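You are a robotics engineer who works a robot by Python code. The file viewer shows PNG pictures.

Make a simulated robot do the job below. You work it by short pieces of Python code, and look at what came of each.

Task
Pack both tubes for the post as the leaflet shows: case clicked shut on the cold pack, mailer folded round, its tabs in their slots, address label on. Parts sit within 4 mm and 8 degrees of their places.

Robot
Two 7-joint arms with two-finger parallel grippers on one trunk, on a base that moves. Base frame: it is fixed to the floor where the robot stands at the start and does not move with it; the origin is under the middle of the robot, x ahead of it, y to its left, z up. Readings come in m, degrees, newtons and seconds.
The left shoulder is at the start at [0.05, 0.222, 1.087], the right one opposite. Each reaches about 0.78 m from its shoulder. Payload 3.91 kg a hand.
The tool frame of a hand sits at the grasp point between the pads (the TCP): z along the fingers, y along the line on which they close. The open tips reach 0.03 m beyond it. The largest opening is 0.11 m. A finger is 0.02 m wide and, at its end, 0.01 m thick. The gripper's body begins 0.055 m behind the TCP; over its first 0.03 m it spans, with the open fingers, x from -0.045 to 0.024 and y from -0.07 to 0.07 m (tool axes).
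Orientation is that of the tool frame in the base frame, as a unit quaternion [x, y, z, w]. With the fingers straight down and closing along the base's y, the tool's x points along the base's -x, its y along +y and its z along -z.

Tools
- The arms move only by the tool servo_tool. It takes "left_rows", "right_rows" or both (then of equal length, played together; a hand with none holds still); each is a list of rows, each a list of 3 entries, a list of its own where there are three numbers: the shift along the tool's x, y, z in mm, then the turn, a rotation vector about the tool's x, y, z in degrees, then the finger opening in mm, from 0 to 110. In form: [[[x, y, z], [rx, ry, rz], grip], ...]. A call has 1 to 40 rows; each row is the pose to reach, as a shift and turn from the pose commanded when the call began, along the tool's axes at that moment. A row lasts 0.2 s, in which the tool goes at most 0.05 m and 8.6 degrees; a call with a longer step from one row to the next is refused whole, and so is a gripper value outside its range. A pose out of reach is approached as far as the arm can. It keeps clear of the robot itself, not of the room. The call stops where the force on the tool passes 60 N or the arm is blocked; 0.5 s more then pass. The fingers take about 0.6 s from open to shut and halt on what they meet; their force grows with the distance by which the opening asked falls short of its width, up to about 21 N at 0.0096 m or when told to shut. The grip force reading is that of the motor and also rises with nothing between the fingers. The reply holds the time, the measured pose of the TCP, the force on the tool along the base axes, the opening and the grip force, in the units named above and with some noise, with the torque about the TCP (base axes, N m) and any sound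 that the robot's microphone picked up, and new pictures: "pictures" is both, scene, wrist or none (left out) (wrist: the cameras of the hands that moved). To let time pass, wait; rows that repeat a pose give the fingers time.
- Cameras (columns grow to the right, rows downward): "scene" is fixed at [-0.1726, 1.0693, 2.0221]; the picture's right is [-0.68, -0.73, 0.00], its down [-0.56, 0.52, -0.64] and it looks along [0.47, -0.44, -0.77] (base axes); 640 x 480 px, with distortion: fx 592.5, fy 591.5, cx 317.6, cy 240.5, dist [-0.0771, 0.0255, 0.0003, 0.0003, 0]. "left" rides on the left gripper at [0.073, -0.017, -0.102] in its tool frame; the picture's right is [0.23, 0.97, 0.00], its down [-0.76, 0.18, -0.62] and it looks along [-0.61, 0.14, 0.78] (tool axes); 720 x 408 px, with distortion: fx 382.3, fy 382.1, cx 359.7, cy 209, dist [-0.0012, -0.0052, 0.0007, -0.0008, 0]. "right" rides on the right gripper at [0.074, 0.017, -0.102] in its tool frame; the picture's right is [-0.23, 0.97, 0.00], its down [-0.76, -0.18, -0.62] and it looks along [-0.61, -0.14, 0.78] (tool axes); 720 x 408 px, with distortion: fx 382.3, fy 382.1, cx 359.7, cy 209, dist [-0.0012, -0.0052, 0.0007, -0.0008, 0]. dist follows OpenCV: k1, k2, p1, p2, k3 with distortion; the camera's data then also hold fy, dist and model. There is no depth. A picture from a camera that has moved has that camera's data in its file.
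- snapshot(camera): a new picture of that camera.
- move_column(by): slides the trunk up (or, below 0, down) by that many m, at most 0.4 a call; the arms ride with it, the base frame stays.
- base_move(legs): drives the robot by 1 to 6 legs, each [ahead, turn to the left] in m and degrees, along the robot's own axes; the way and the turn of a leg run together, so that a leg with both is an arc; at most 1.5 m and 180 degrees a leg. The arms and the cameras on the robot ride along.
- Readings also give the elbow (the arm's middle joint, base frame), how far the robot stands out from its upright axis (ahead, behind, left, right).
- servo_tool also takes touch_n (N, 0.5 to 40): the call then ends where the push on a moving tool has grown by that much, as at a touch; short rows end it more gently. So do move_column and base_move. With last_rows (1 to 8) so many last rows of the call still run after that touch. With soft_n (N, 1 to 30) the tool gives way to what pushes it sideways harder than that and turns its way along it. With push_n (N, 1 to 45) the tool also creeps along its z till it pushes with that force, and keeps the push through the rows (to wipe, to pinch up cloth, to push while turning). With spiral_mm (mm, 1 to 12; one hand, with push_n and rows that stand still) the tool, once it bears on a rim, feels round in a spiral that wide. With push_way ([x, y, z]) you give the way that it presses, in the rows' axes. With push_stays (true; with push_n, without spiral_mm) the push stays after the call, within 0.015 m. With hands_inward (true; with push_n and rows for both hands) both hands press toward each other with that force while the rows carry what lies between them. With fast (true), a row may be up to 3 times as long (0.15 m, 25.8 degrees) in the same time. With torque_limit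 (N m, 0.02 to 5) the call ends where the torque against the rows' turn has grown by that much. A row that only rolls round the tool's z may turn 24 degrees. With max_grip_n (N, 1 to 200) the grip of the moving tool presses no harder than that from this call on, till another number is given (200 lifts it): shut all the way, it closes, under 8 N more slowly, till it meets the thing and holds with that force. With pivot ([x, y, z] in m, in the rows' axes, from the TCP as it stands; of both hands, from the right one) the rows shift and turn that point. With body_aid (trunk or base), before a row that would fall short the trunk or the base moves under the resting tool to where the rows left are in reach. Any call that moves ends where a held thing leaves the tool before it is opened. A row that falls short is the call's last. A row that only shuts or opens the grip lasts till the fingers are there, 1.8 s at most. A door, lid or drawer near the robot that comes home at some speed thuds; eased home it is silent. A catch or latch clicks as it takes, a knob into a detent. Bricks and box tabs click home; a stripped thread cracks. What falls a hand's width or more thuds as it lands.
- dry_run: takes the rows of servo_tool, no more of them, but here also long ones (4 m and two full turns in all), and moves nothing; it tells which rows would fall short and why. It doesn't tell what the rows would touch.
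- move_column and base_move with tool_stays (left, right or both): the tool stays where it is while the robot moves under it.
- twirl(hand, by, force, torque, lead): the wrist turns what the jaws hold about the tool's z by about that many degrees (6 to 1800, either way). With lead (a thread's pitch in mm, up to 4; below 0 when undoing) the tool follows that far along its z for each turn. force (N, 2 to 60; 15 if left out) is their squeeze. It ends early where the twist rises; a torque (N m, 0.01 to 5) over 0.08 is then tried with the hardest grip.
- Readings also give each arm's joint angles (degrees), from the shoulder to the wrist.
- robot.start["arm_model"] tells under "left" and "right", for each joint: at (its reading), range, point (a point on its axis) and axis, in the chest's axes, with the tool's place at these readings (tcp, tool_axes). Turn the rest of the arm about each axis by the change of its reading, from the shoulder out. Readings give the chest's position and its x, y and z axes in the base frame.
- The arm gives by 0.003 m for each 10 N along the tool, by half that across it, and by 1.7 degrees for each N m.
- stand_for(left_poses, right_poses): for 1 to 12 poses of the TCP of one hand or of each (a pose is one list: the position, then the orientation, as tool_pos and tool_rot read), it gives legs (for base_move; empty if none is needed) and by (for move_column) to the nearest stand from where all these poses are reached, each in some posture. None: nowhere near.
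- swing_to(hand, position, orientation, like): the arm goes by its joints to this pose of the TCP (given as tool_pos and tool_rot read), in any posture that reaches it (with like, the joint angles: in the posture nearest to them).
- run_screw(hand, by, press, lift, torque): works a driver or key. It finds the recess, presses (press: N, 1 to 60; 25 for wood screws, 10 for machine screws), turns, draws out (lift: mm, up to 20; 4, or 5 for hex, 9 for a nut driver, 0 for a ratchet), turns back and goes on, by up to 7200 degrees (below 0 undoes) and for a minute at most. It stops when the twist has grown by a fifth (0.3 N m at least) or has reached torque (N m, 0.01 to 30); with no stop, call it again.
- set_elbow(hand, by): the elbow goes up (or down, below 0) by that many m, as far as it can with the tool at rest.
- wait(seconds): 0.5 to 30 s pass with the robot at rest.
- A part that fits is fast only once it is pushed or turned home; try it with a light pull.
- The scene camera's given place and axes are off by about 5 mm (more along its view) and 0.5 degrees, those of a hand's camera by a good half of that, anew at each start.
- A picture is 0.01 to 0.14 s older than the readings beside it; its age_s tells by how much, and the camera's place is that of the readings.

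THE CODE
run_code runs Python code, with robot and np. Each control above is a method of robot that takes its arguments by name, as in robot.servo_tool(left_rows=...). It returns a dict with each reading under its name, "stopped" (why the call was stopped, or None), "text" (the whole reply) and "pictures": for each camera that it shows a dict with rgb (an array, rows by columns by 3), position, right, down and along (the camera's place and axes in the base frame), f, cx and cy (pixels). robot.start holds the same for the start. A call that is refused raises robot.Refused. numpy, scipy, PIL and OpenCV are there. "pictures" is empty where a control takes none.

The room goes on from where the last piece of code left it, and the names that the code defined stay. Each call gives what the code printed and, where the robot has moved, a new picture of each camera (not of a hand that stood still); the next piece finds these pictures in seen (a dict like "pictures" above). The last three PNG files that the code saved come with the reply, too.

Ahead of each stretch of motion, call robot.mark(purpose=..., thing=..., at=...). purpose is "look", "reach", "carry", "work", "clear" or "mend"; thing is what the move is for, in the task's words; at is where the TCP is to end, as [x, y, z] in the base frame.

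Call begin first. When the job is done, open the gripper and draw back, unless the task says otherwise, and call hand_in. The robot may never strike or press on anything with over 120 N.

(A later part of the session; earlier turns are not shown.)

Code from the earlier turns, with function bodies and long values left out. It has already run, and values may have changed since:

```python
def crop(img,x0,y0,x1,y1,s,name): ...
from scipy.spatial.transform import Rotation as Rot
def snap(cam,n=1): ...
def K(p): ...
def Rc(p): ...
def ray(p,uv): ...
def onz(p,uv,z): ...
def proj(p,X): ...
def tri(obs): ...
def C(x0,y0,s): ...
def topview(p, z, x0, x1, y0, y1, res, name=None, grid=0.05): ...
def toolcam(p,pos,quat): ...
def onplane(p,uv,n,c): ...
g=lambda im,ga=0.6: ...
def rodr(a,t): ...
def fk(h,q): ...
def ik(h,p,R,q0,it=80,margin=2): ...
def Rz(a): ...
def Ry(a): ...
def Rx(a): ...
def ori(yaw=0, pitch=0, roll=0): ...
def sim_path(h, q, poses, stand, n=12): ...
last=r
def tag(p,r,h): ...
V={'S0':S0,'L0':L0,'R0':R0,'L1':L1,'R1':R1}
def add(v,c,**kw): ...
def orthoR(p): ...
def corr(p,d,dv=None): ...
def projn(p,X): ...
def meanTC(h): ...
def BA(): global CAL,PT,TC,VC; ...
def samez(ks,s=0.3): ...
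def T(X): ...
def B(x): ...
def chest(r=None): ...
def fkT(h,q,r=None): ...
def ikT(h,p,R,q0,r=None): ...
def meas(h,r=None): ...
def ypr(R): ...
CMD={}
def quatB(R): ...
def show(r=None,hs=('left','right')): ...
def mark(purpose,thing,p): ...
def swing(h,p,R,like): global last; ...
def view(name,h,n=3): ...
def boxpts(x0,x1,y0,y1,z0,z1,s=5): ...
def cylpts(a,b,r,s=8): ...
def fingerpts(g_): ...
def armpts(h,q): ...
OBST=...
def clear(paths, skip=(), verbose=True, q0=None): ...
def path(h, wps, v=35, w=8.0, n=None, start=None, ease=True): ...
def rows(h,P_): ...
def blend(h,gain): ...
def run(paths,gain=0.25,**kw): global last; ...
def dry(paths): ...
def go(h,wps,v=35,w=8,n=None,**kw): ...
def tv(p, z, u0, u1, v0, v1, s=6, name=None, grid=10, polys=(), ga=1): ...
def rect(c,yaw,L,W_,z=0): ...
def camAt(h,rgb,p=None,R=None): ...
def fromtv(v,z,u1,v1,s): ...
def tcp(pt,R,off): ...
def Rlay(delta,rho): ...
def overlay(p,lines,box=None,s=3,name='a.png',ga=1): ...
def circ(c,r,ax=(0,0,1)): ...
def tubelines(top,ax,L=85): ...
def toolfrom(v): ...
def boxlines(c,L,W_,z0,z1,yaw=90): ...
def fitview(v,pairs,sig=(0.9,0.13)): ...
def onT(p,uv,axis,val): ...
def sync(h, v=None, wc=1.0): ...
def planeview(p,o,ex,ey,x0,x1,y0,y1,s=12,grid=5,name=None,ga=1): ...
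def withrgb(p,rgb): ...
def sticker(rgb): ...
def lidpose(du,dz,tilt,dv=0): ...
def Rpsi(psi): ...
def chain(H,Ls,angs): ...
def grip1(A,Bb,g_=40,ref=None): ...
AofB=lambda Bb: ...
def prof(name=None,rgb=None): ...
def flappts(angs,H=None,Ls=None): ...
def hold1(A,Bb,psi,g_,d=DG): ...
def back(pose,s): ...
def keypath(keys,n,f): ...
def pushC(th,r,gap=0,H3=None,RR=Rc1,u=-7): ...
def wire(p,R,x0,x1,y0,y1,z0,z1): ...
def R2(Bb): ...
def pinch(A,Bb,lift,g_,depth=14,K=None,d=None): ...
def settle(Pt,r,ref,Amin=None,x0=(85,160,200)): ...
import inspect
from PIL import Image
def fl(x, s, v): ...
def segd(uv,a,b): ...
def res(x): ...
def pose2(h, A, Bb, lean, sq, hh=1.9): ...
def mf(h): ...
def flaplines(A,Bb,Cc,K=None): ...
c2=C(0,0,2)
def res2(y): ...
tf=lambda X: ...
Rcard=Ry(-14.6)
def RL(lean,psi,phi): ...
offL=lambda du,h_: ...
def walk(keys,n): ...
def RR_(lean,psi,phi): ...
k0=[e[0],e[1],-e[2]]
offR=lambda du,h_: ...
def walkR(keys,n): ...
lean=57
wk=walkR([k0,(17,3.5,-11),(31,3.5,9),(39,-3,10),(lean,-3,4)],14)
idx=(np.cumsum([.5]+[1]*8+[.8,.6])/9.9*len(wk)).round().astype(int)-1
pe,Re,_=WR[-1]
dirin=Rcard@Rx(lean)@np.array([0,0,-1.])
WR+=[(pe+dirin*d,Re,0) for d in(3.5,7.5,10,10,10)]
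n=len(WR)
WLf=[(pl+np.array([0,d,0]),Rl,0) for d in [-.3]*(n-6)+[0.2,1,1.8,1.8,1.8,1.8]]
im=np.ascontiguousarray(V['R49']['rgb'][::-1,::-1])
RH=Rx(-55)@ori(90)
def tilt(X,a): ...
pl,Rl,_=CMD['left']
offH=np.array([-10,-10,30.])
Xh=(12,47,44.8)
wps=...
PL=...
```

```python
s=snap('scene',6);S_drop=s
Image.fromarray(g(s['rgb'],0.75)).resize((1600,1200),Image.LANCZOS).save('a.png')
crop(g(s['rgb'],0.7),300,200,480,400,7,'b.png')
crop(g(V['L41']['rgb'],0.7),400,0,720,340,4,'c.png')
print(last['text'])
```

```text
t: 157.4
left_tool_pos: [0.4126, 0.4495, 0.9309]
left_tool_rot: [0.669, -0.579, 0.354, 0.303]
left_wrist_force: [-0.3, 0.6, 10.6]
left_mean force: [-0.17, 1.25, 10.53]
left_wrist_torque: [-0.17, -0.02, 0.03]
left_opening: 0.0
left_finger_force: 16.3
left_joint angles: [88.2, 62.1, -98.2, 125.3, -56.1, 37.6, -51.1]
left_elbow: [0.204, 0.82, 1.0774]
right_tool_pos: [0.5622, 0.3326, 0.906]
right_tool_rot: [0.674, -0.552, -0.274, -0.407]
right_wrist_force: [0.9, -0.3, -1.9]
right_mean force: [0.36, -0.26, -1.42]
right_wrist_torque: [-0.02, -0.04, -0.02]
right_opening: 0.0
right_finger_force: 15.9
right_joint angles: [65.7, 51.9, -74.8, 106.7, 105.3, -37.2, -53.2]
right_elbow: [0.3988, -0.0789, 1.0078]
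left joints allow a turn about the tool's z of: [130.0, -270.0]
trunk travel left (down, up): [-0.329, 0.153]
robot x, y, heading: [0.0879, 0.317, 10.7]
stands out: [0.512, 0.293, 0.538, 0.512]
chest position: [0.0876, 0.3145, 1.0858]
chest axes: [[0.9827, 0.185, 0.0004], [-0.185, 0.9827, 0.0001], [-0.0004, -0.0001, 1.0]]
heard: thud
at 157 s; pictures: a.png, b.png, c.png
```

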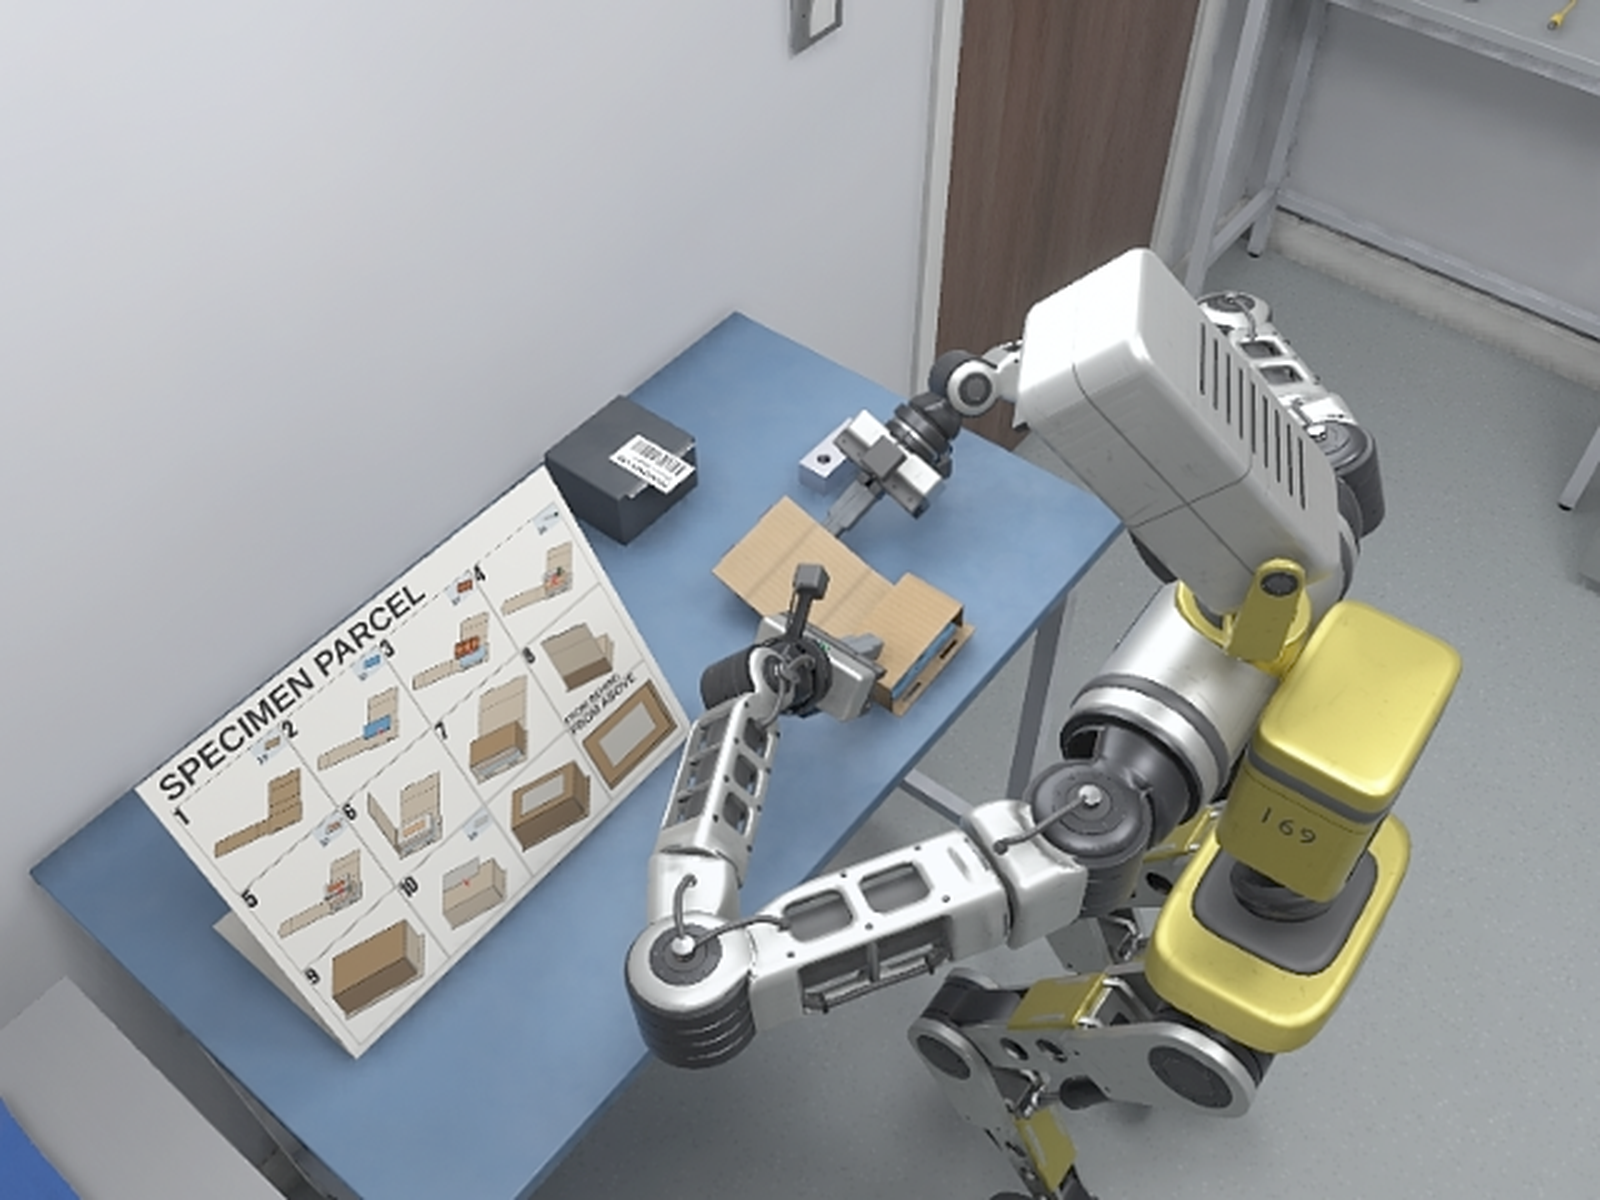

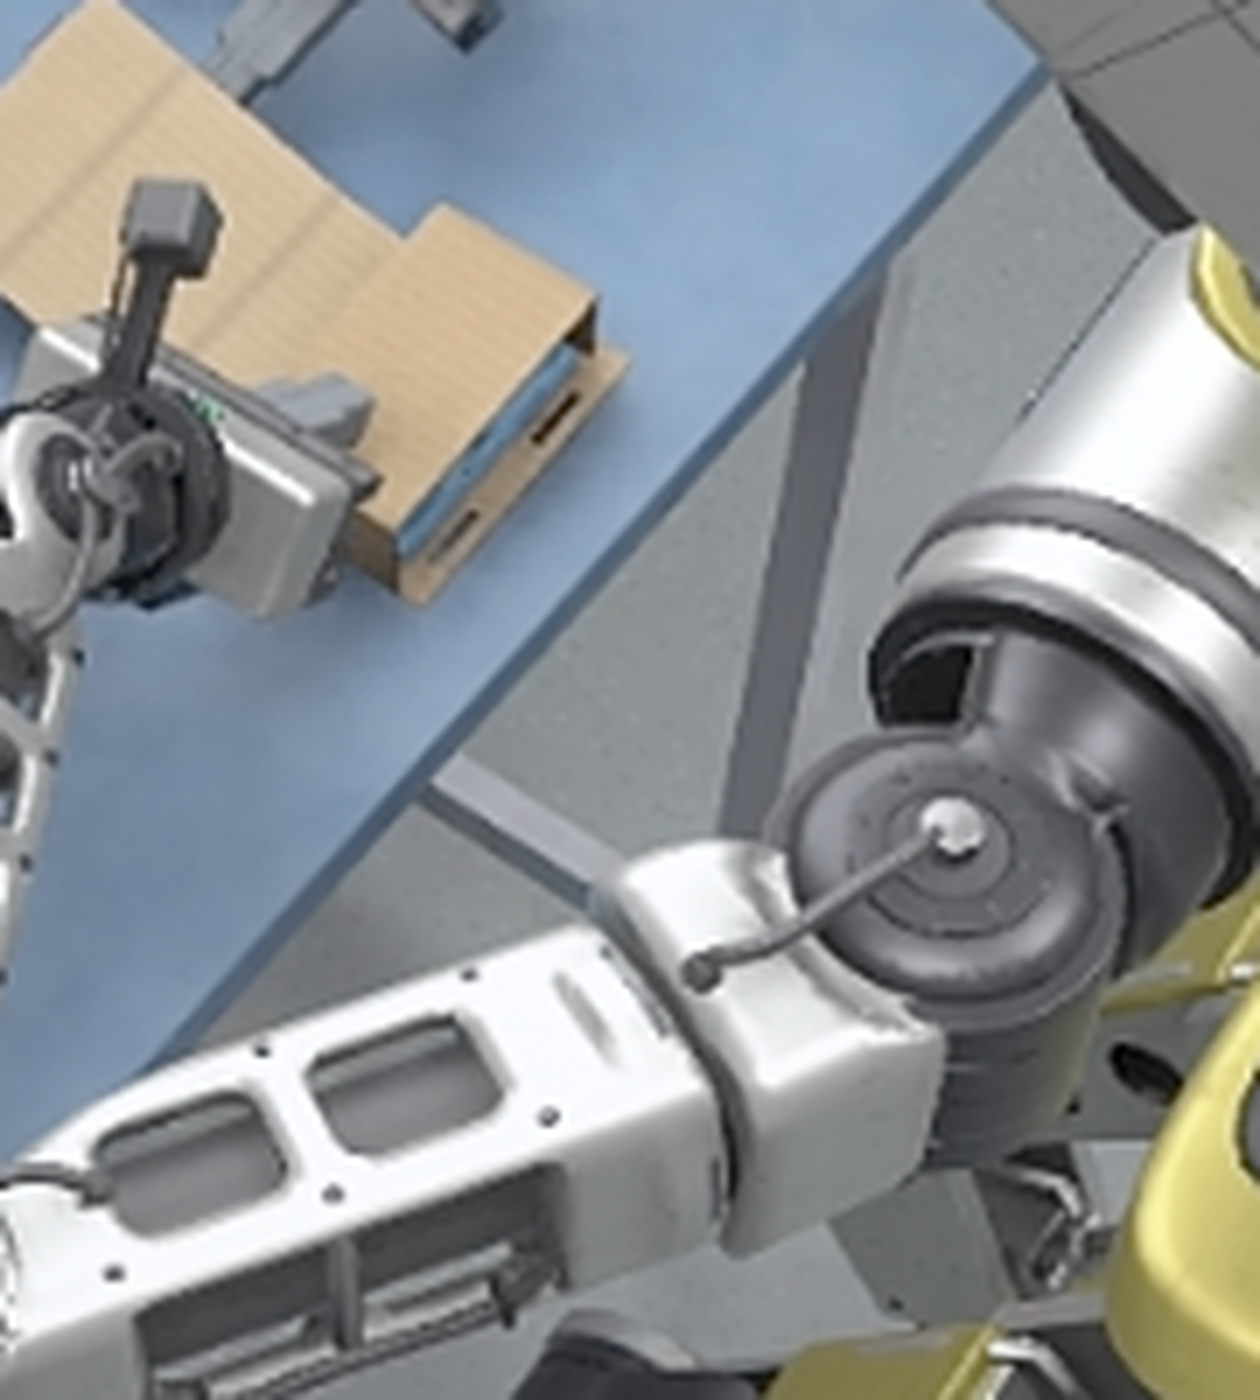

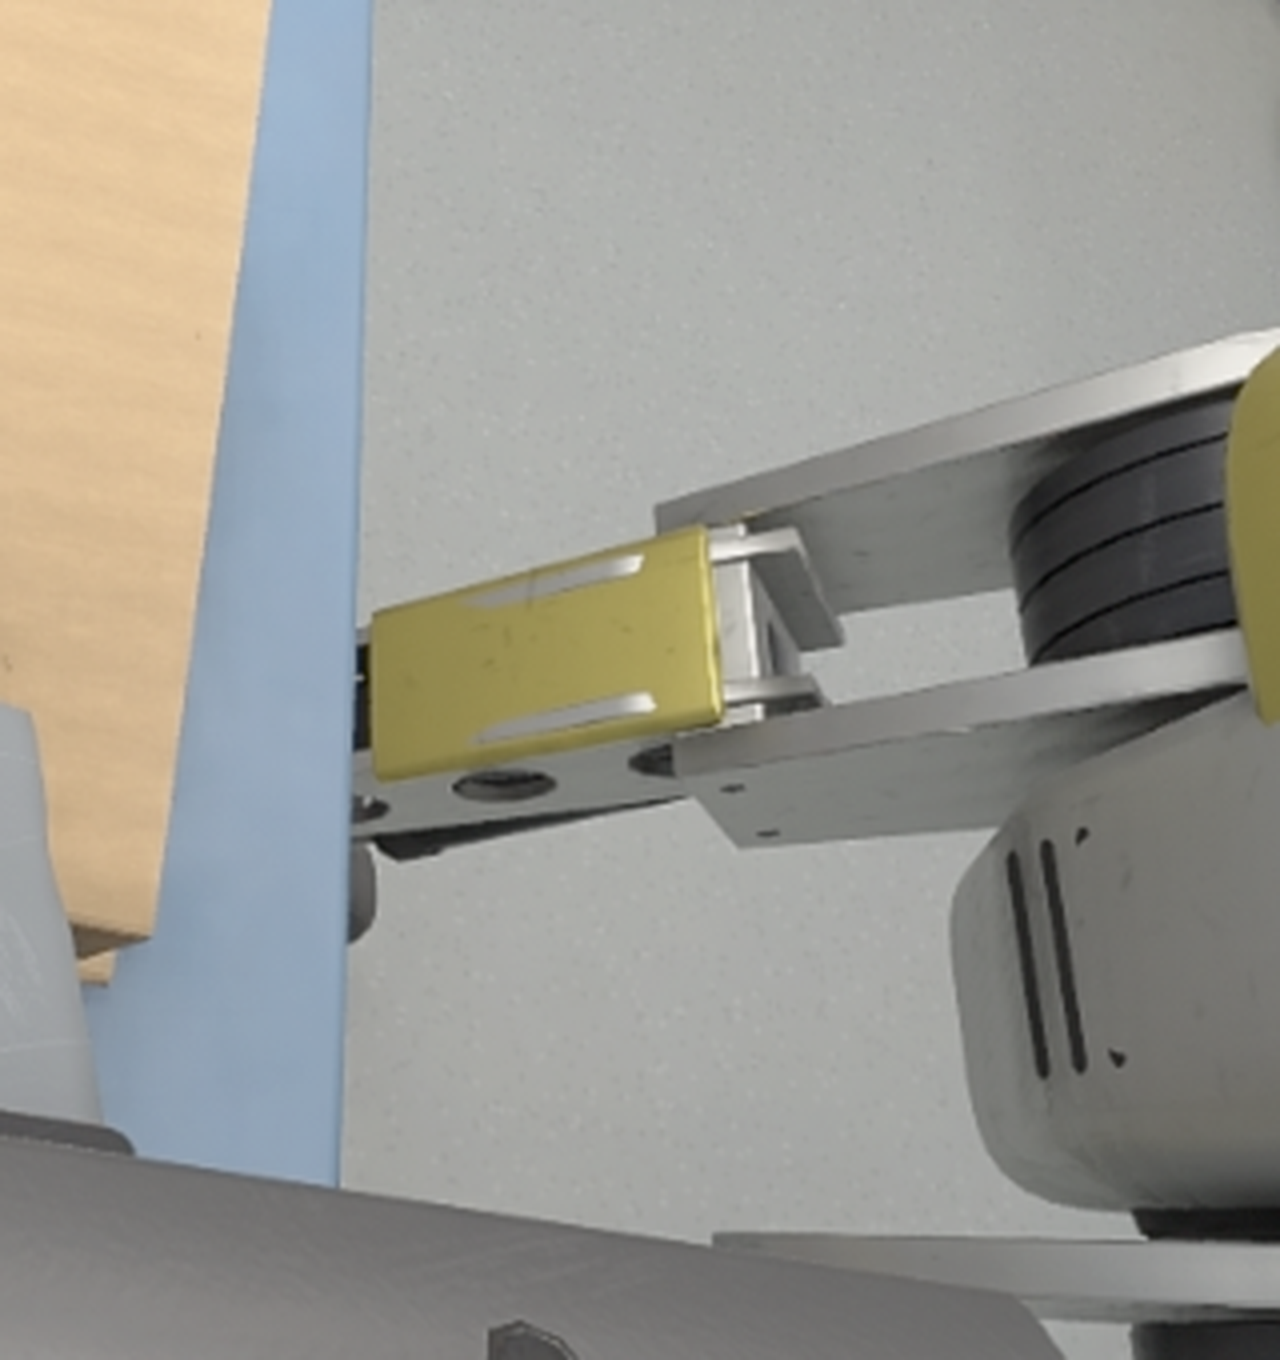

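```python
for k,uv in {'end':(500,457),'x':(803,361),'cr2':(1070,285),'hinge':(1383,238),'boxtop':(1325,460)}.items():
    print(k,onT(VC['R50'],c2(*uv),1,-56).round(1))
for k,uv,z in (('tl far',(547,405),46),('tl near',(877,469),45),('base near left',(855,489),3),('hingeL',(550,433),3)):
    print(k,onT(VC['L41'],c2(*uv),2,z).round(1))
for h,sg in(('left',1),('right',-1)):
    for pos in ([0.30,0.35,0.036],[0.15,0.35,0.036]):
        for yaw in (0,90):
            try:
                r=robot.stand_for(**{h+'_poses':[pos+quatB(ori(yaw))]});print(h,pos,yaw,r['text'])
            except Exception as e:print(h,pos,e)
print(robot.start['arm_model']['left'])
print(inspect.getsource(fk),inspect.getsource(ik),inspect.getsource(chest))
```

```text
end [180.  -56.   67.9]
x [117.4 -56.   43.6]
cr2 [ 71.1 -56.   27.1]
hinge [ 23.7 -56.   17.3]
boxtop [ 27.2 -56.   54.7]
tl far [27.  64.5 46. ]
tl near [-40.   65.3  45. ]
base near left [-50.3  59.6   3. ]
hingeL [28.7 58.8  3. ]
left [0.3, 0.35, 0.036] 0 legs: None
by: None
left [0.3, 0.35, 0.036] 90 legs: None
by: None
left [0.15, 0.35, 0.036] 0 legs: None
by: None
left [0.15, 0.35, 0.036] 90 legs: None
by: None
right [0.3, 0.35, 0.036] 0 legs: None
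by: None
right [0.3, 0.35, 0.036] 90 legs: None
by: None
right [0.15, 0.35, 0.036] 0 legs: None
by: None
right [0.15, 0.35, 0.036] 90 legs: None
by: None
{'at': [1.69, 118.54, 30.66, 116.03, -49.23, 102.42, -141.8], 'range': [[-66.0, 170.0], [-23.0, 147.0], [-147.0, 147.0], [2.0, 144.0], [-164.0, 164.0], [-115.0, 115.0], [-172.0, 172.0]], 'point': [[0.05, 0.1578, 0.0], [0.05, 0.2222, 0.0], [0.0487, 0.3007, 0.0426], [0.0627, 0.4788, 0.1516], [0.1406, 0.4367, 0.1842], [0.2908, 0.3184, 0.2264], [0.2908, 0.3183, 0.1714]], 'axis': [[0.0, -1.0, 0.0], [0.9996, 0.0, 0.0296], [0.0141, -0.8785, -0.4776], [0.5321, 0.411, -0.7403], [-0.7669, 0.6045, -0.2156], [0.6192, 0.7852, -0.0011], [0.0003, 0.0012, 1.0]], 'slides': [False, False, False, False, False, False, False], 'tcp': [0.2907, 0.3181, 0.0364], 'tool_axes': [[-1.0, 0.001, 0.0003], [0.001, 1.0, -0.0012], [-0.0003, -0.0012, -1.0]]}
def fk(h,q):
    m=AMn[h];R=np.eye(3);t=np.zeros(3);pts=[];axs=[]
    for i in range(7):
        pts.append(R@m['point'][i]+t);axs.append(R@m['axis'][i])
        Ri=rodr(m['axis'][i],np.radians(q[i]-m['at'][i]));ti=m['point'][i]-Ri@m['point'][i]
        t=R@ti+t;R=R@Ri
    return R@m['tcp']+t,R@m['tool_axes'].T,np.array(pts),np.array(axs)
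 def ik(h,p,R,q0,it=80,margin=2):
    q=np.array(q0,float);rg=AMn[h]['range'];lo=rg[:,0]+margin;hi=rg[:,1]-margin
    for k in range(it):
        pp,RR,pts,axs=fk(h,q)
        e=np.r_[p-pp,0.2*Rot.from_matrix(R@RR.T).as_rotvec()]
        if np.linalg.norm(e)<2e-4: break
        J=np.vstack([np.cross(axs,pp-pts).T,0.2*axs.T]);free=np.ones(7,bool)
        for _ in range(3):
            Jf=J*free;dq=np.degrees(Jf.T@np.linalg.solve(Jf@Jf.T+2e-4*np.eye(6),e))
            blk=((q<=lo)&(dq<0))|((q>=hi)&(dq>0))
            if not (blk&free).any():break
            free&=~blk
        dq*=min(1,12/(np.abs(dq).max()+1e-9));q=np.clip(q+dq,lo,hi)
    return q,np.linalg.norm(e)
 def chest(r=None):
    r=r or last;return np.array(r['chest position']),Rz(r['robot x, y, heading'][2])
at 157 s; pictures: scene
```

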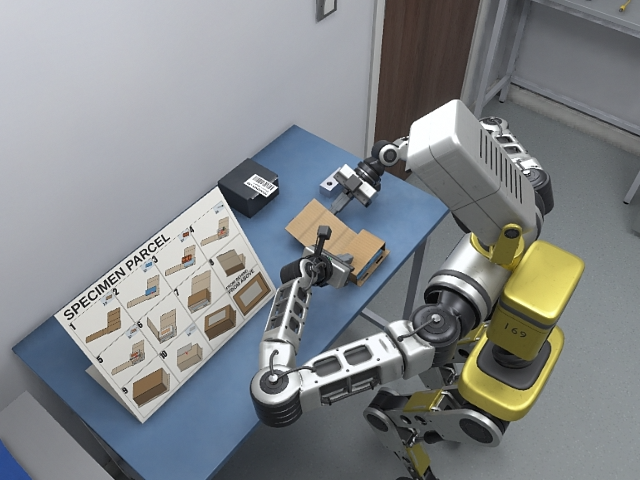

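```python
import time
cp,cR=chest()
for z in (0.036,0.05,0.08,0.12,0.2):
    for rel in ((0.05,0.38),(0.15,0.36),(0.2,0.25),(-0.05,0.36)):
        pos=(cp+cR@[rel[0],rel[1],0]);pos[2]=z
        t0=time.time();r=robot.stand_for(left_poses=[pos.round(3).tolist()+quatB(ori(0))]);print(z,rel,r['text'].replace('\n','; '),round(time.time()-t0,1))
print(robot.start['text'][:1500])
```

```text
0.036 (0.05, 0.38) legs: None; by: None 0.2
0.036 (0.15, 0.36) legs: None; by: None 0.2
0.036 (0.2, 0.25) legs: None; by: None 0.2
0.036 (-0.05, 0.36) legs: None; by: None 0.2
0.05 (0.05, 0.38) legs: None; by: None 0.2
0.05 (0.15, 0.36) legs: None; by: None 0.2
0.05 (0.2, 0.25) legs: None; by: None 0.2
0.05 (-0.05, 0.36) legs: None; by: None 0.3
0.08 (0.05, 0.38) legs: []; by: -0.3 0.2
0.08 (0.15, 0.36) legs: []; by: -0.3 0.2
0.08 (0.2, 0.25) legs: [[0.0, -53.1], [-0.375, 0.0], [0.0, -36.9]]; by: -0.3 0.2
0.08 (-0.05, 0.36) legs: [[-0.075, 0.0]]; by: -0.3 0.2
0.12 (0.05, 0.38) legs: []; by: -0.3 0.2
0.12 (0.15, 0.36) legs: []; by: -0.3 0.2
0.12 (0.2, 0.25) legs: [[0.0, 45.0], [-0.1061, 0.0], [0.0, -45.0]]; by: -0.3 0.2
0.12 (-0.05, 0.36) legs: [[-0.075, 0.0]]; by: -0.3 0.2
0.2 (0.05, 0.38) legs: []; by: -0.3 0.2
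0.2 (0.15, 0.36) legs: []; by: -0.3 0.2
0.2 (0.2, 0.25) legs: [[0.0, 45.0], [-0.1061, 0.0], [0.0, -45.0]]; by: -0.3 0.2
0.2 (-0.05, 0.36) legs: []; by: -0.3 0.2
t: 0.0
left_tool_pos: [0.2911, 0.3192, 1.1231]
left_tool_rot: [0.001, 1.0, -0.002, -0.001]
left_wrist_force: [0.2, 0.3, 0.5]
left_wrist_torque: [0.01, -0.05, 0.0]
left_opening: 0.11
left_finger_force: 0.0
left_joint angles: [1.7, 118.5, 30.7, 116.0, -49.2, 102.4, -141.8]
left_elbow: [0.0634, 0.4787, 1.2389]
right_tool_pos: [0.3406, 0.0249, 1.1842]
right_tool_rot: [0.001, 1.0, 0.0, 0.0]
right_wrist_force: [-1.1, 0.6, -0.4]
right_wrist_torque: [0.0, 0.01, -0.01]
right_opening: 0.1099
right_finger_force: 0.0
right_joint angles: [120.4, 5.1, -70.2, 78.9, -61.6, 115.2, -94.3]
right_elbow: [0.305, -0.2284, 1.2436]
trunk travel left (down, up): [-0.329, 0.154]
robot x, y, heading: [0.0007, -0.0005, 0.1]
stands out: [0.385, 0.293, 0.553, 0.296]
chest position: [0.0013, 0.0009, 1.0864]
chest axes: [[1.0, 0.0, 0.0], [0.0, 1.0, 0.0], [0.0, 0.0, 1.0]]
at 157 s; pictures: scene
```

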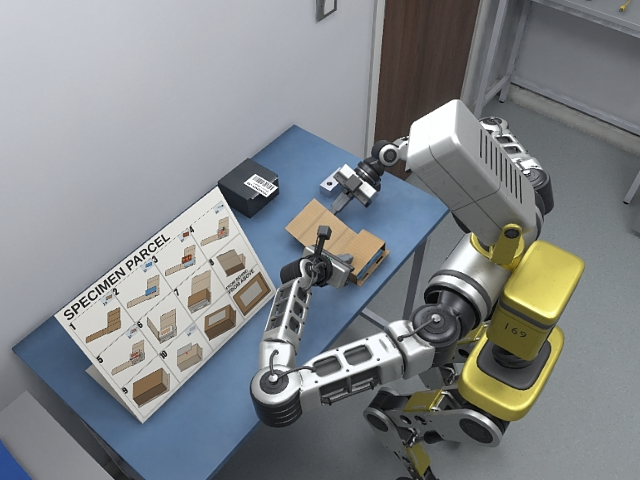

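```python
def quatW(R):return Rot.from_matrix(R).as_quat().round(5).tolist()
def okhere(h,rel,z,R):
    pos=(cp+cR@[rel[0],rel[1],0]);pos[2]=z
    r=robot.stand_for(**{h+'_poses':[pos.round(4).tolist()+quatW(cR@R)]});return r['legs'],r['by']
for tiltx in (0,12):
  for rel in ((0.05,0.30),(0.05,0.33),(0.05,0.36),(0.05,0.40),(0.0,0.34),(0.10,0.34)):
    out=[]
    for z in (0.075,0.068,0.06,0.052):
        l,b=okhere('left',rel,z,Rx(tiltx)@ori(0));out.append((z,None if l is None else len(l),b))
        if l is None:break
    print(tiltx,rel,out)
```

```text
0 (0.05, 0.3) [(0.075, 3, -0.3), (0.068, 3, -0.3), (0.06, None, None)]
0 (0.05, 0.33) [(0.075, 1, -0.3), (0.068, 2, -0.3), (0.06, None, None)]
0 (0.05, 0.36) [(0.075, 0, -0.3), (0.068, 0, -0.3), (0.06, 0, -0.3), (0.052, None, None)]
0 (0.05, 0.4) [(0.075, 0, -0.3), (0.068, 3, -0.3), (0.06, None, None)]
0 (0.0, 0.34) [(0.075, 1, -0.3), (0.068, 1, -0.3), (0.06, 2, -0.3), (0.052, None, None)]
0 (0.1, 0.34) [(0.075, 1, -0.3), (0.068, 1, -0.3), (0.06, None, None)]
12 (0.05, 0.3) [(0.075, 3, -0.3), (0.068, 3, -0.3), (0.06, None, None)]
12 (0.05, 0.33) [(0.075, 3, -0.3), (0.068, 3, -0.3), (0.06, None, None)]
12 (0.05, 0.36) [(0.075, 1, -0.3), (0.068, 1, -0.3), (0.06, 1, -0.3), (0.052, None, None)]
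12 (0.05, 0.4) [(0.075, 0, -0.3), (0.068, 0, -0.3), (0.06, None, None)]
12 (0.0, 0.34) [(0.075, 3, -0.3), (0.068, 3, -0.3), (0.06, None, None)]
12 (0.1, 0.34) [(0.075, 2, -0.3), (0.068, None, None)]
at 157 s; pictures: scene
```

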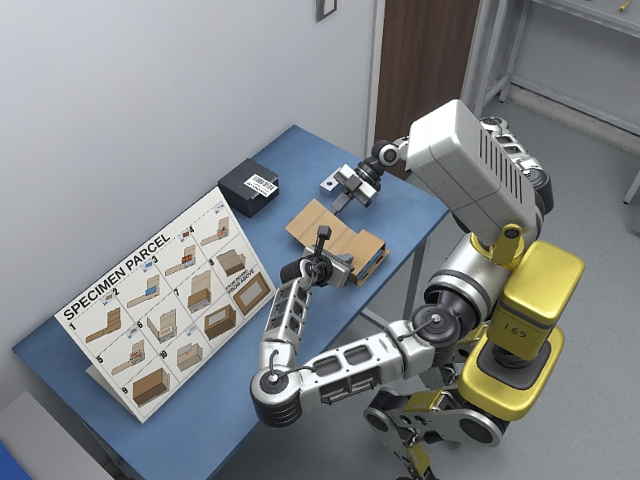

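```python
pr,Rr,_=CMD['right'];oc=offR(-10,20);Xc=pr+Rr@oc;print(Xc)
R1=RR_(46,-3,0)
PR=path('right',[(tcp(Xc+[0,-3,-21],R1,oc),R1,0)],n=7)
pl,Rl,_=CMD['left']
PL=path('left',[(pl+[0,-5.5,0.6],Rl,0)],n=5);PL+=[PL[-1]]*2
PR+=[PR[-1]]*2;PL+=[PL[-1]]*2
clear({'right':PR},skip=('stack','flap'))
mark('mend','mailer (lay it flat again)',PR[-1][0])
run({'right':PR,'left':PL},gain=0);print(mf('left'),mf('right'))
view('L42','left');view('R51','right')
overlay(VC['R51'],flaplines(10,16,17),None,2,'b.png');overlay(VC['L42'],flaplines(10,16,17)+boxlines((-6.2,-0.8),120,67.6,3.3,44.8),None,2,'a.png')
```

```text
[118.92  -58.416  47.256]
{'r -ikerr': (-0.1, 5), 'r fing/table': (1.1, 6), 'r body/table': (6.8, 0), 'r body/rack': (32.6, 8)} {'right': [72.0, 49.0, -80.0, 105.0, 97.0, -45.0, -44.0]}
right meas-cmd [-1.3  0.7  0.5] [ 0.36 -0.25 -0.08]
left meas-cmd [-1.   1.   1.1] [-0.24 -0.07  0.02]
t 159.3 stopped None chest [-344.  -22.  226.]
right [126.9 -75.2  28.5] [100.9  45.4 -18.2] fk [127.3 -75.9  28.3] F [2.3 0.4 3.3] M [ 0.03 -0.07 -0.03] open 0.0 16.5 q [ 71.  49. -79. 106.  97. -45. -44.]
left [-4.6 60.6 70.1] [ 89.9 -55.2  -0.1] fk [-4.4 59.2 70.1] F [0.3 0.1 3.4] M [-0.04  0.02  0.02] open 0.0 16.4 q [ 88.  61. -99. 126. -58.  37. -49.]
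left_mean force : [-0.11, 0.05, 4.28]
right_mean force : [2.33, 0.82, 2.28]
left joints allow a turn about the tool's z of : [130.0, -270.0]
right joints allow a turn about the tool's z of : [220.0, -120.0]
[-0.1  0.1  4.3] [2.4 0.5 2.3]
at 159 s; pictures: scene, right, left, b.png, a.png
```

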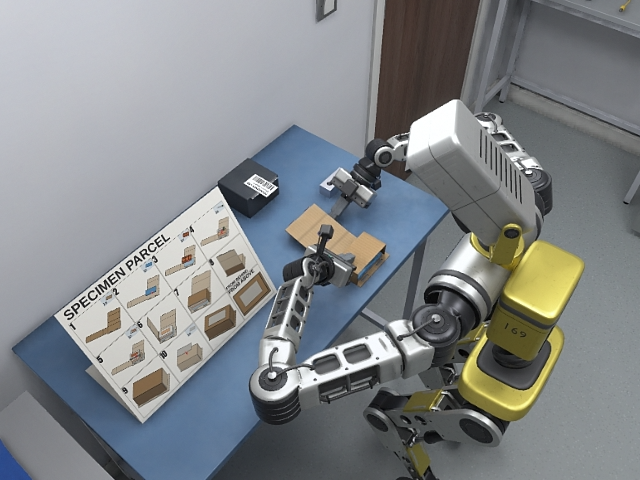

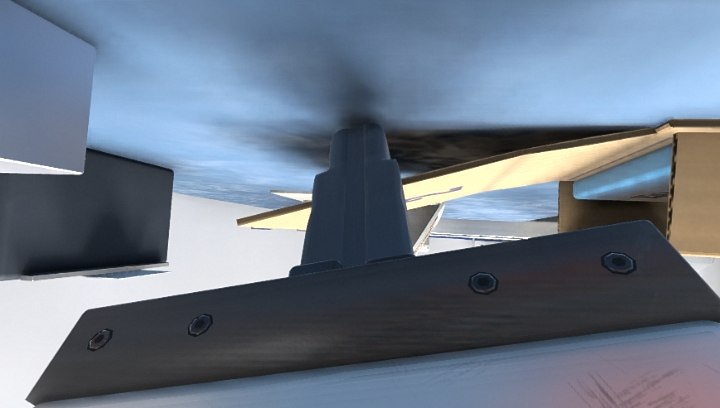

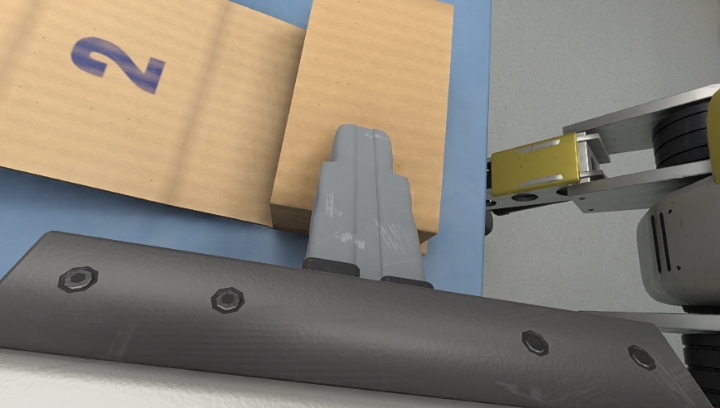

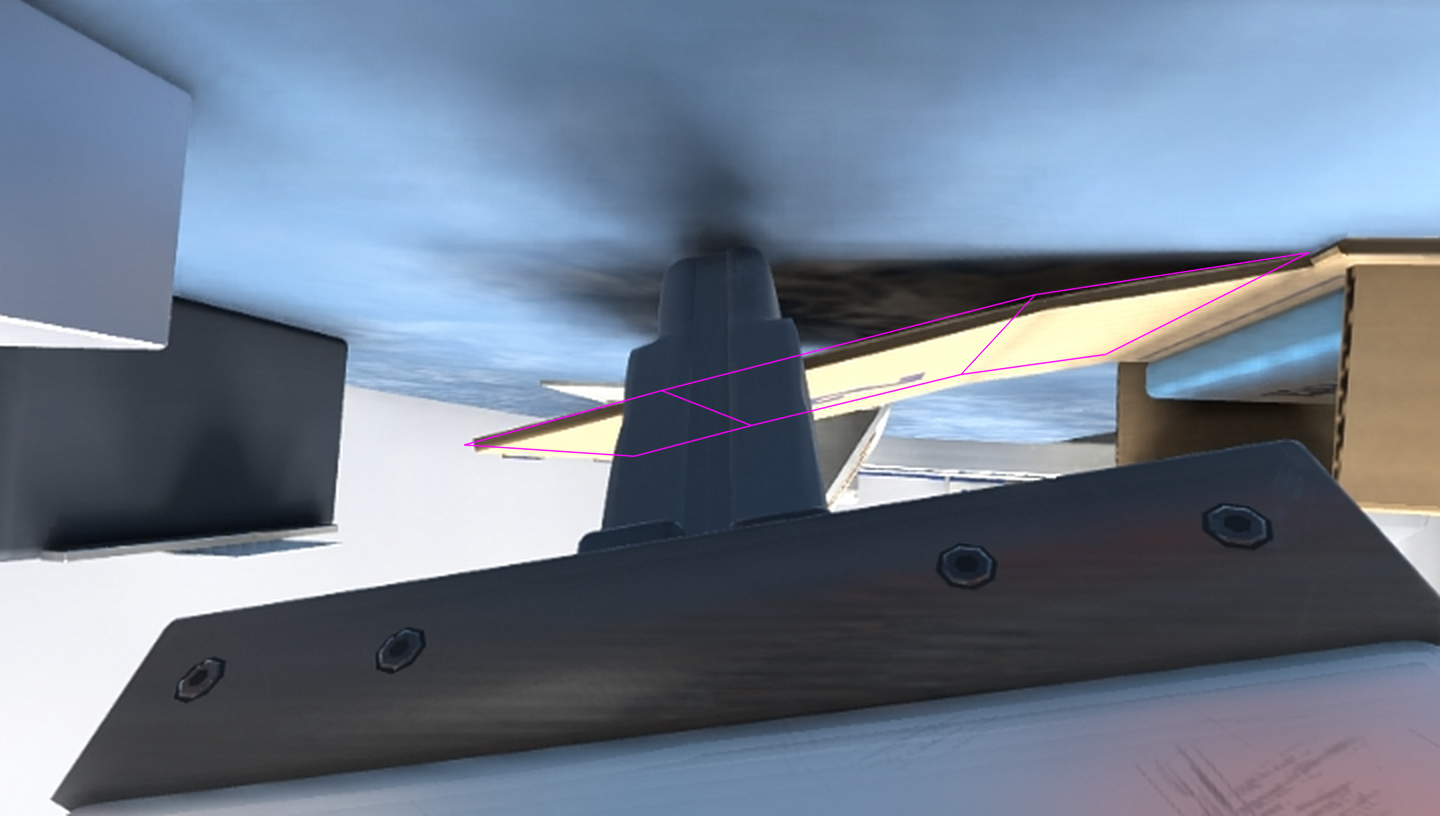

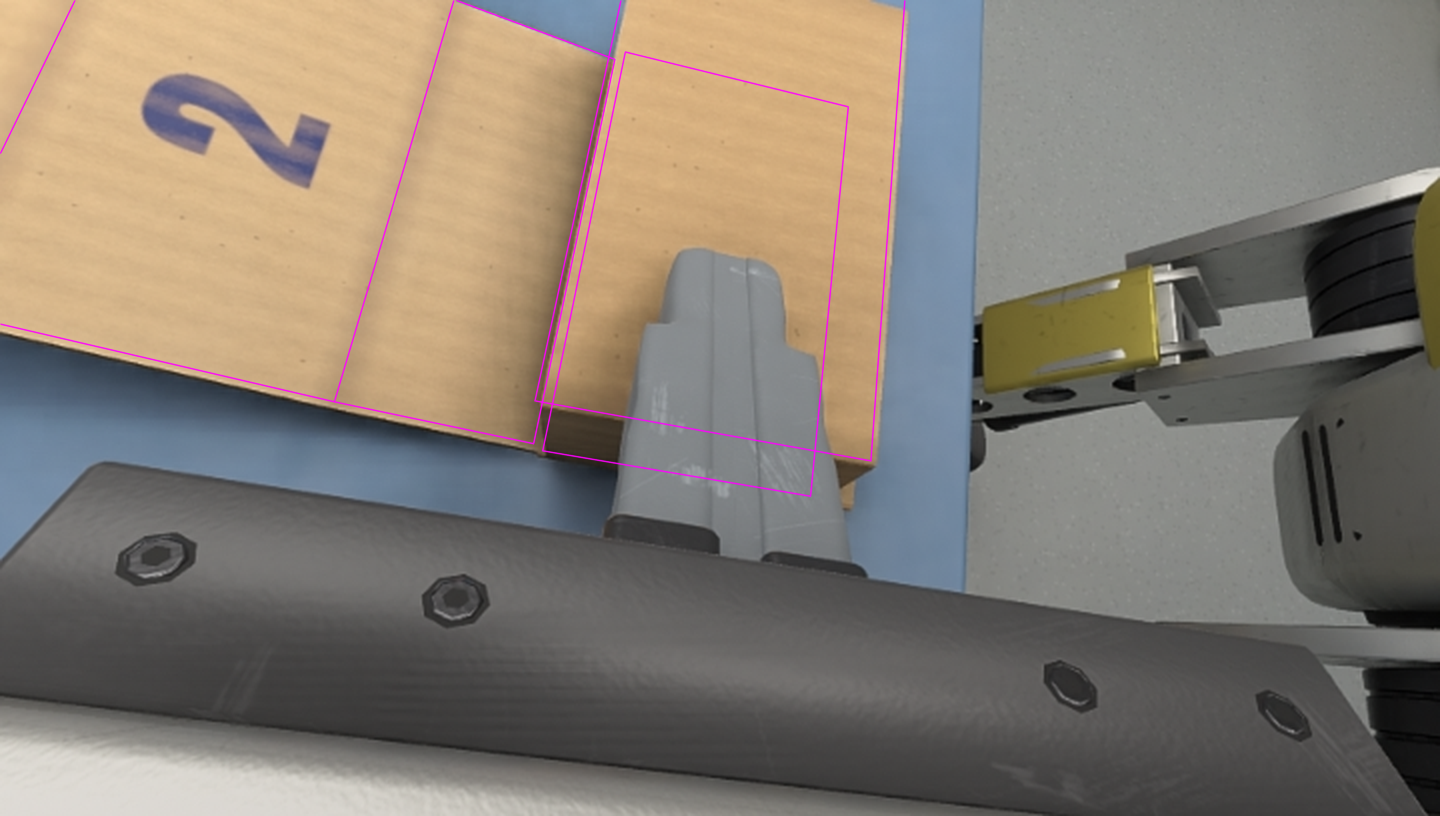

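```python
K1=np.array([29.5,1.8]);VL,VR=58.5,-57.7
pl,Rl,_=CMD['left'];Xh=np.array([12,-18,44.8]);ph=tcp(Xh,RH,offH)
PL=path('left',[(pl+[1,-8,11],RH,0),(ph+[0,8,10],RH,0),(ph+[0,0,-2.8],RH,0)],n=7)
pr,Rr,_=CMD['right'];Xc=pr+Rr@oc;print(Xc)
def arcR(rad,ang,lean,v=-58):
    R=RR_(lean,-3,0);return (tcp([K1[0]+rad*np.cos(np.radians(ang)),v,K1[1]+rad*np.sin(np.radians(ang))],R,oc),R,0)
PR=[(pr+[0,0,1.2],Rr,0)]*7
PR+=path('right',[arcR(96,25,50,-59),arcR(101,36,52),arcR(104,47,52)],n=7,start=PR[-1]);PR+=[PR[-1]]*2
PL+=[PL[-1]]*(len(PR)-len(PL))
clear({'right':PR,'left':PL},skip=('stack','flap'))
mark('work','mailer flap 2',PR[-1][0])
run({'right':PR,'left':PL},gain=0);print(mf('left'),mf('right'))
view('L43','left');view('R52','right')
overlay(VC['R52'],flaplines(36,55,56),None,2,'b.png');overlay(VC['L43'],flaplines(36,55,56)+boxlines((-6.8,0),120,67.6,3.3,44.8),None,2,'a.png')
```

```text
[118.92  -61.416  26.256]
{'l -ikerr': (-0.2, 5), 'l fing/table': (44.5, 15), 'r -ikerr': (-0.2, 10), 'r fing/table': (2.3, 0), 'r body/table': (16.0, 6), 'r body/rack': (33.7, 0)} {'right': [73.0, 52.0, -75.0, 110.0, 103.0, -45.0, -44.0], 'left': [92.0, 49.0, -102.0, 123.0, -66.0, 30.0, -36.0]}
right meas-cmd [-1.4 -0.  -0.2] [-0.36  0.16  0.16]
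left meas-cmd [ 0.8 -0.1  3.1] [-0.65 -0.14  0.17]
t 162.6 stopped None chest [-343.  -22.  228.]
right [108.7 -72.4  78. ] [103.4  50.5 -19.2] fk [109.2 -72.5  78. ] F [-0.1 -0.6 -3.2] M [-0.06  0.01  0.03] open 0.0 16.1 q [ 72.  52. -75. 111. 103. -46. -44.]
left [ 2.8  0.7 70.5] [ 90.  -55.6  -0.3] fk [ 4.   0.4 70. ] F [ 0.3 -0.2  8.5] M [-0.15 -0.02 -0.01] open 0.0 16.5 q [  92.   48. -104.  123.  -65.   28.  -37.]
left_mean force : [0.11, -0.06, 8.75]
right_mean force : [0.13, -0.77, -2.32]
left joints allow a turn about the tool's z of : [140.0, -300.0]
right joints allow a turn about the tool's z of : [260.0, -130.0]
[ 0.1 -0.1  8.8] [ 0.  -0.8 -2.3]
at 163 s; pictures: scene, right, left, b.png, a.png
```

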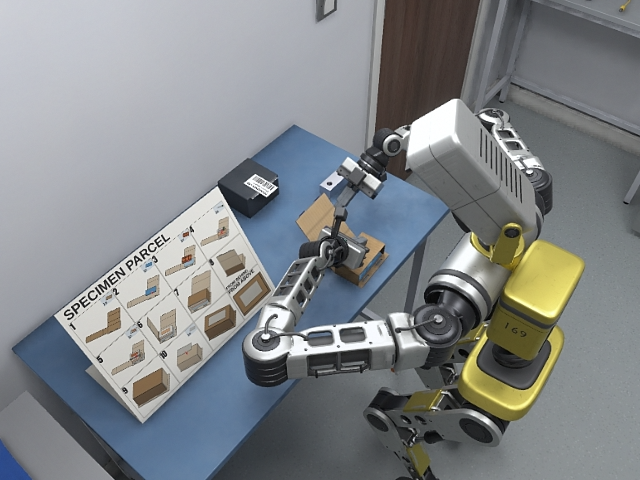

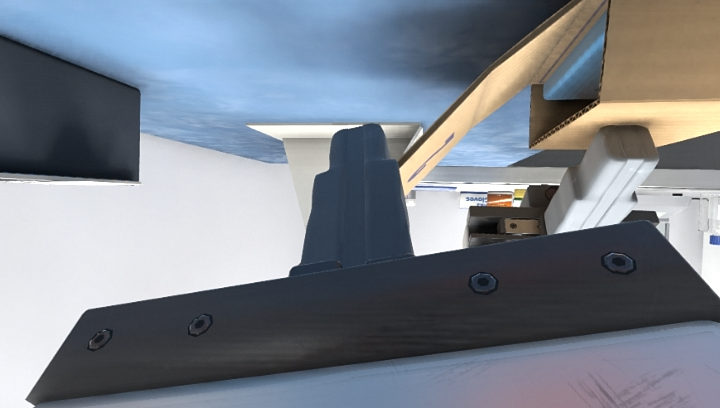

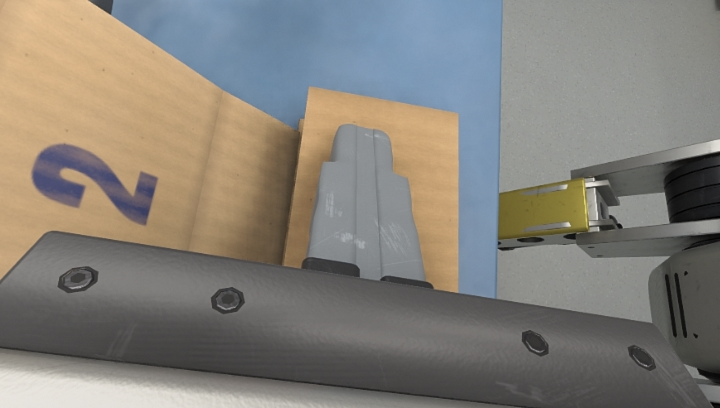

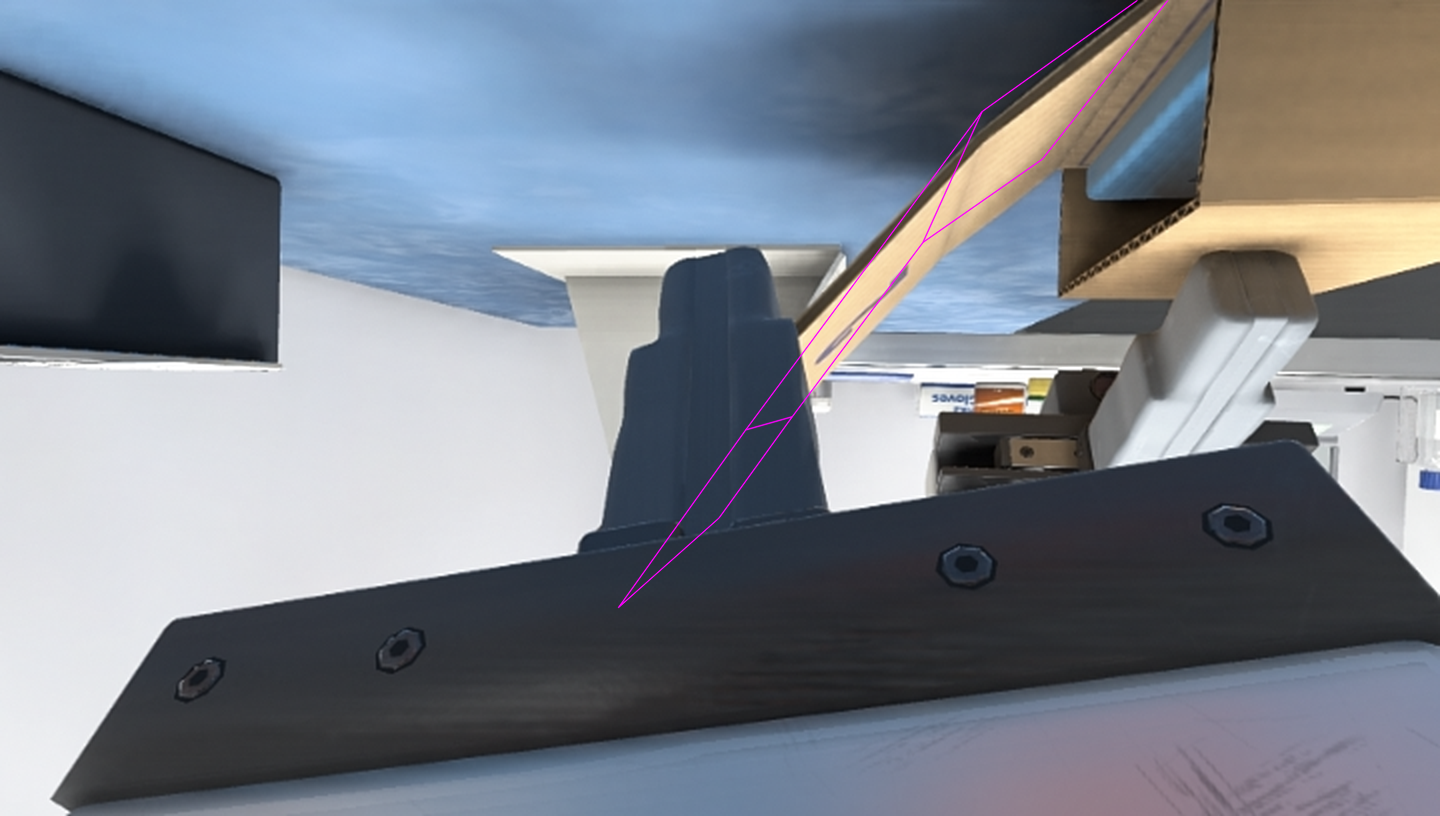

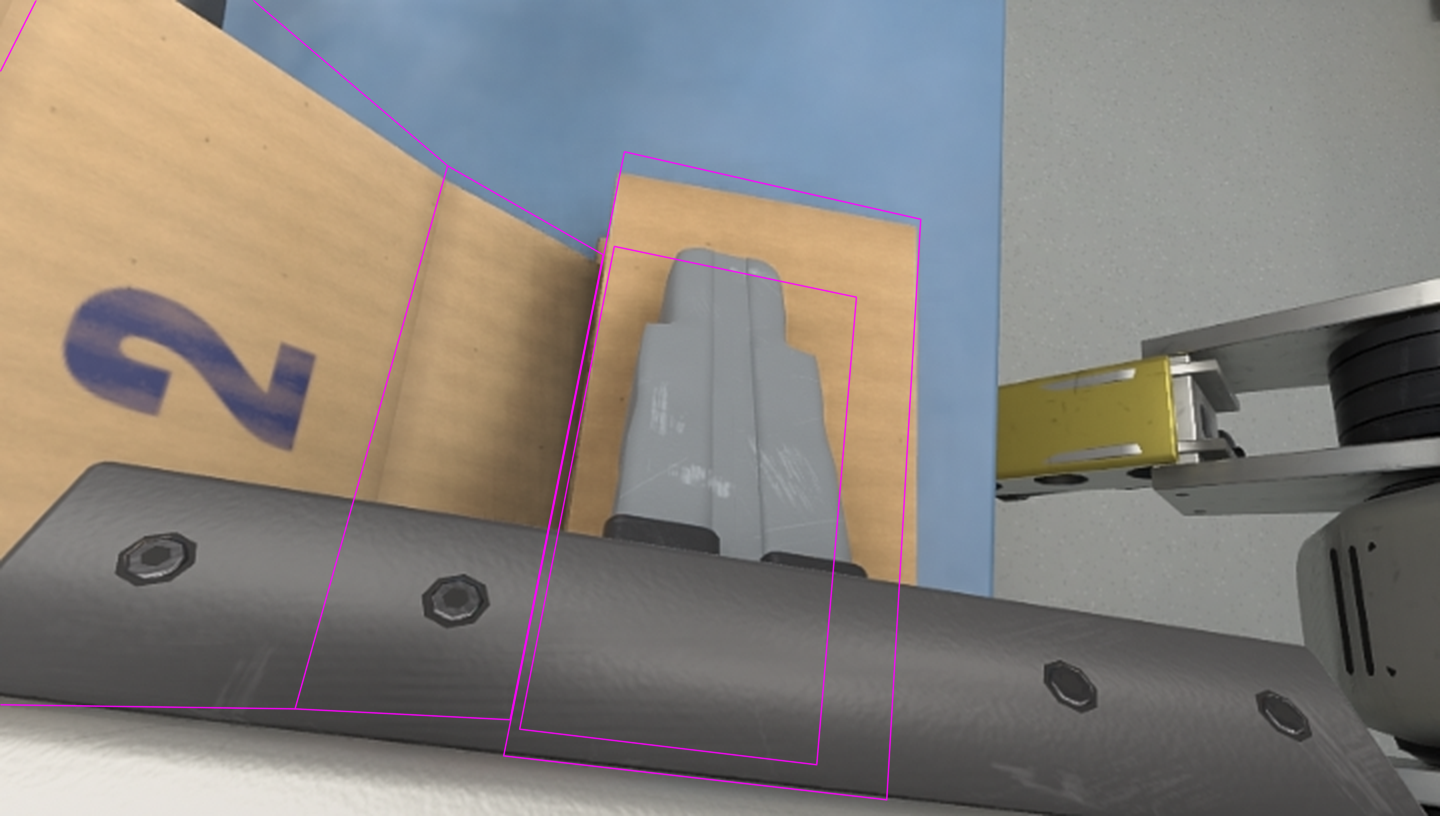

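```python
PR=path('right',[arcR(106,30,50),arcR(112,15,47,-62),(arcR(112,14.5,47,-88)[0],arcR(112,14.5,47)[1],0),((95,-150,70),Rx(30)@ori(90),0),((10,-190,120),Rx(10)@ori(90),0)],n=17)
pl,Rl,_=CMD['left']
PL=[(pl,Rl,0)]*8+path('left',[(pl+[-2,0,18],Rl,0),((-75,-10,105),ori(78,-42),0),((-130,-25,100),ori(65,-35),0)],n=9)
clear({'right':PR,'left':PL},skip=('stack','flap'));dry({'right':PR,'left':PL})
print(np.array([p[0] for p in PR]).round())
```

```text
{'l -ikerr': (-0.1, 0), 'l fing/table': (44.5, 7), 'r -ikerr': (-0.1, 16), 'r fing/table': (4.7, 4), 'r fing/rack': (26.6, 4), 'r body/table': (15.9, 4), 'r body/rack': (30.6, 4)} {'right': [96.0, 59.0, -79.0, 125.0, 105.0, -92.0, -20.0], 'left': [110.0, 32.0, -102.0, 136.0, -65.0, 44.0, -23.0]}
every row is in reach
[[ 117.  -72.   72.]
 [ 129.  -72.   57.]
 [ 141.  -73.   42.]
 [ 147.  -83.   32.]
 [ 147. -102.   31.]
 [ 141. -118.   36.]
 [ 132. -127.   43.]
 [ 122. -134.   51.]
 [ 111. -140.   59.]
 [  99. -148.   67.]
 [  85. -156.   77.]
 [  70. -165.   86.]
 [  55. -172.   95.]
 [  40. -179.  103.]
 [  24. -185.  112.]
 [  14. -189.  118.]
 [  10. -190.  120.]]
at 163 s; pictures: scene
```

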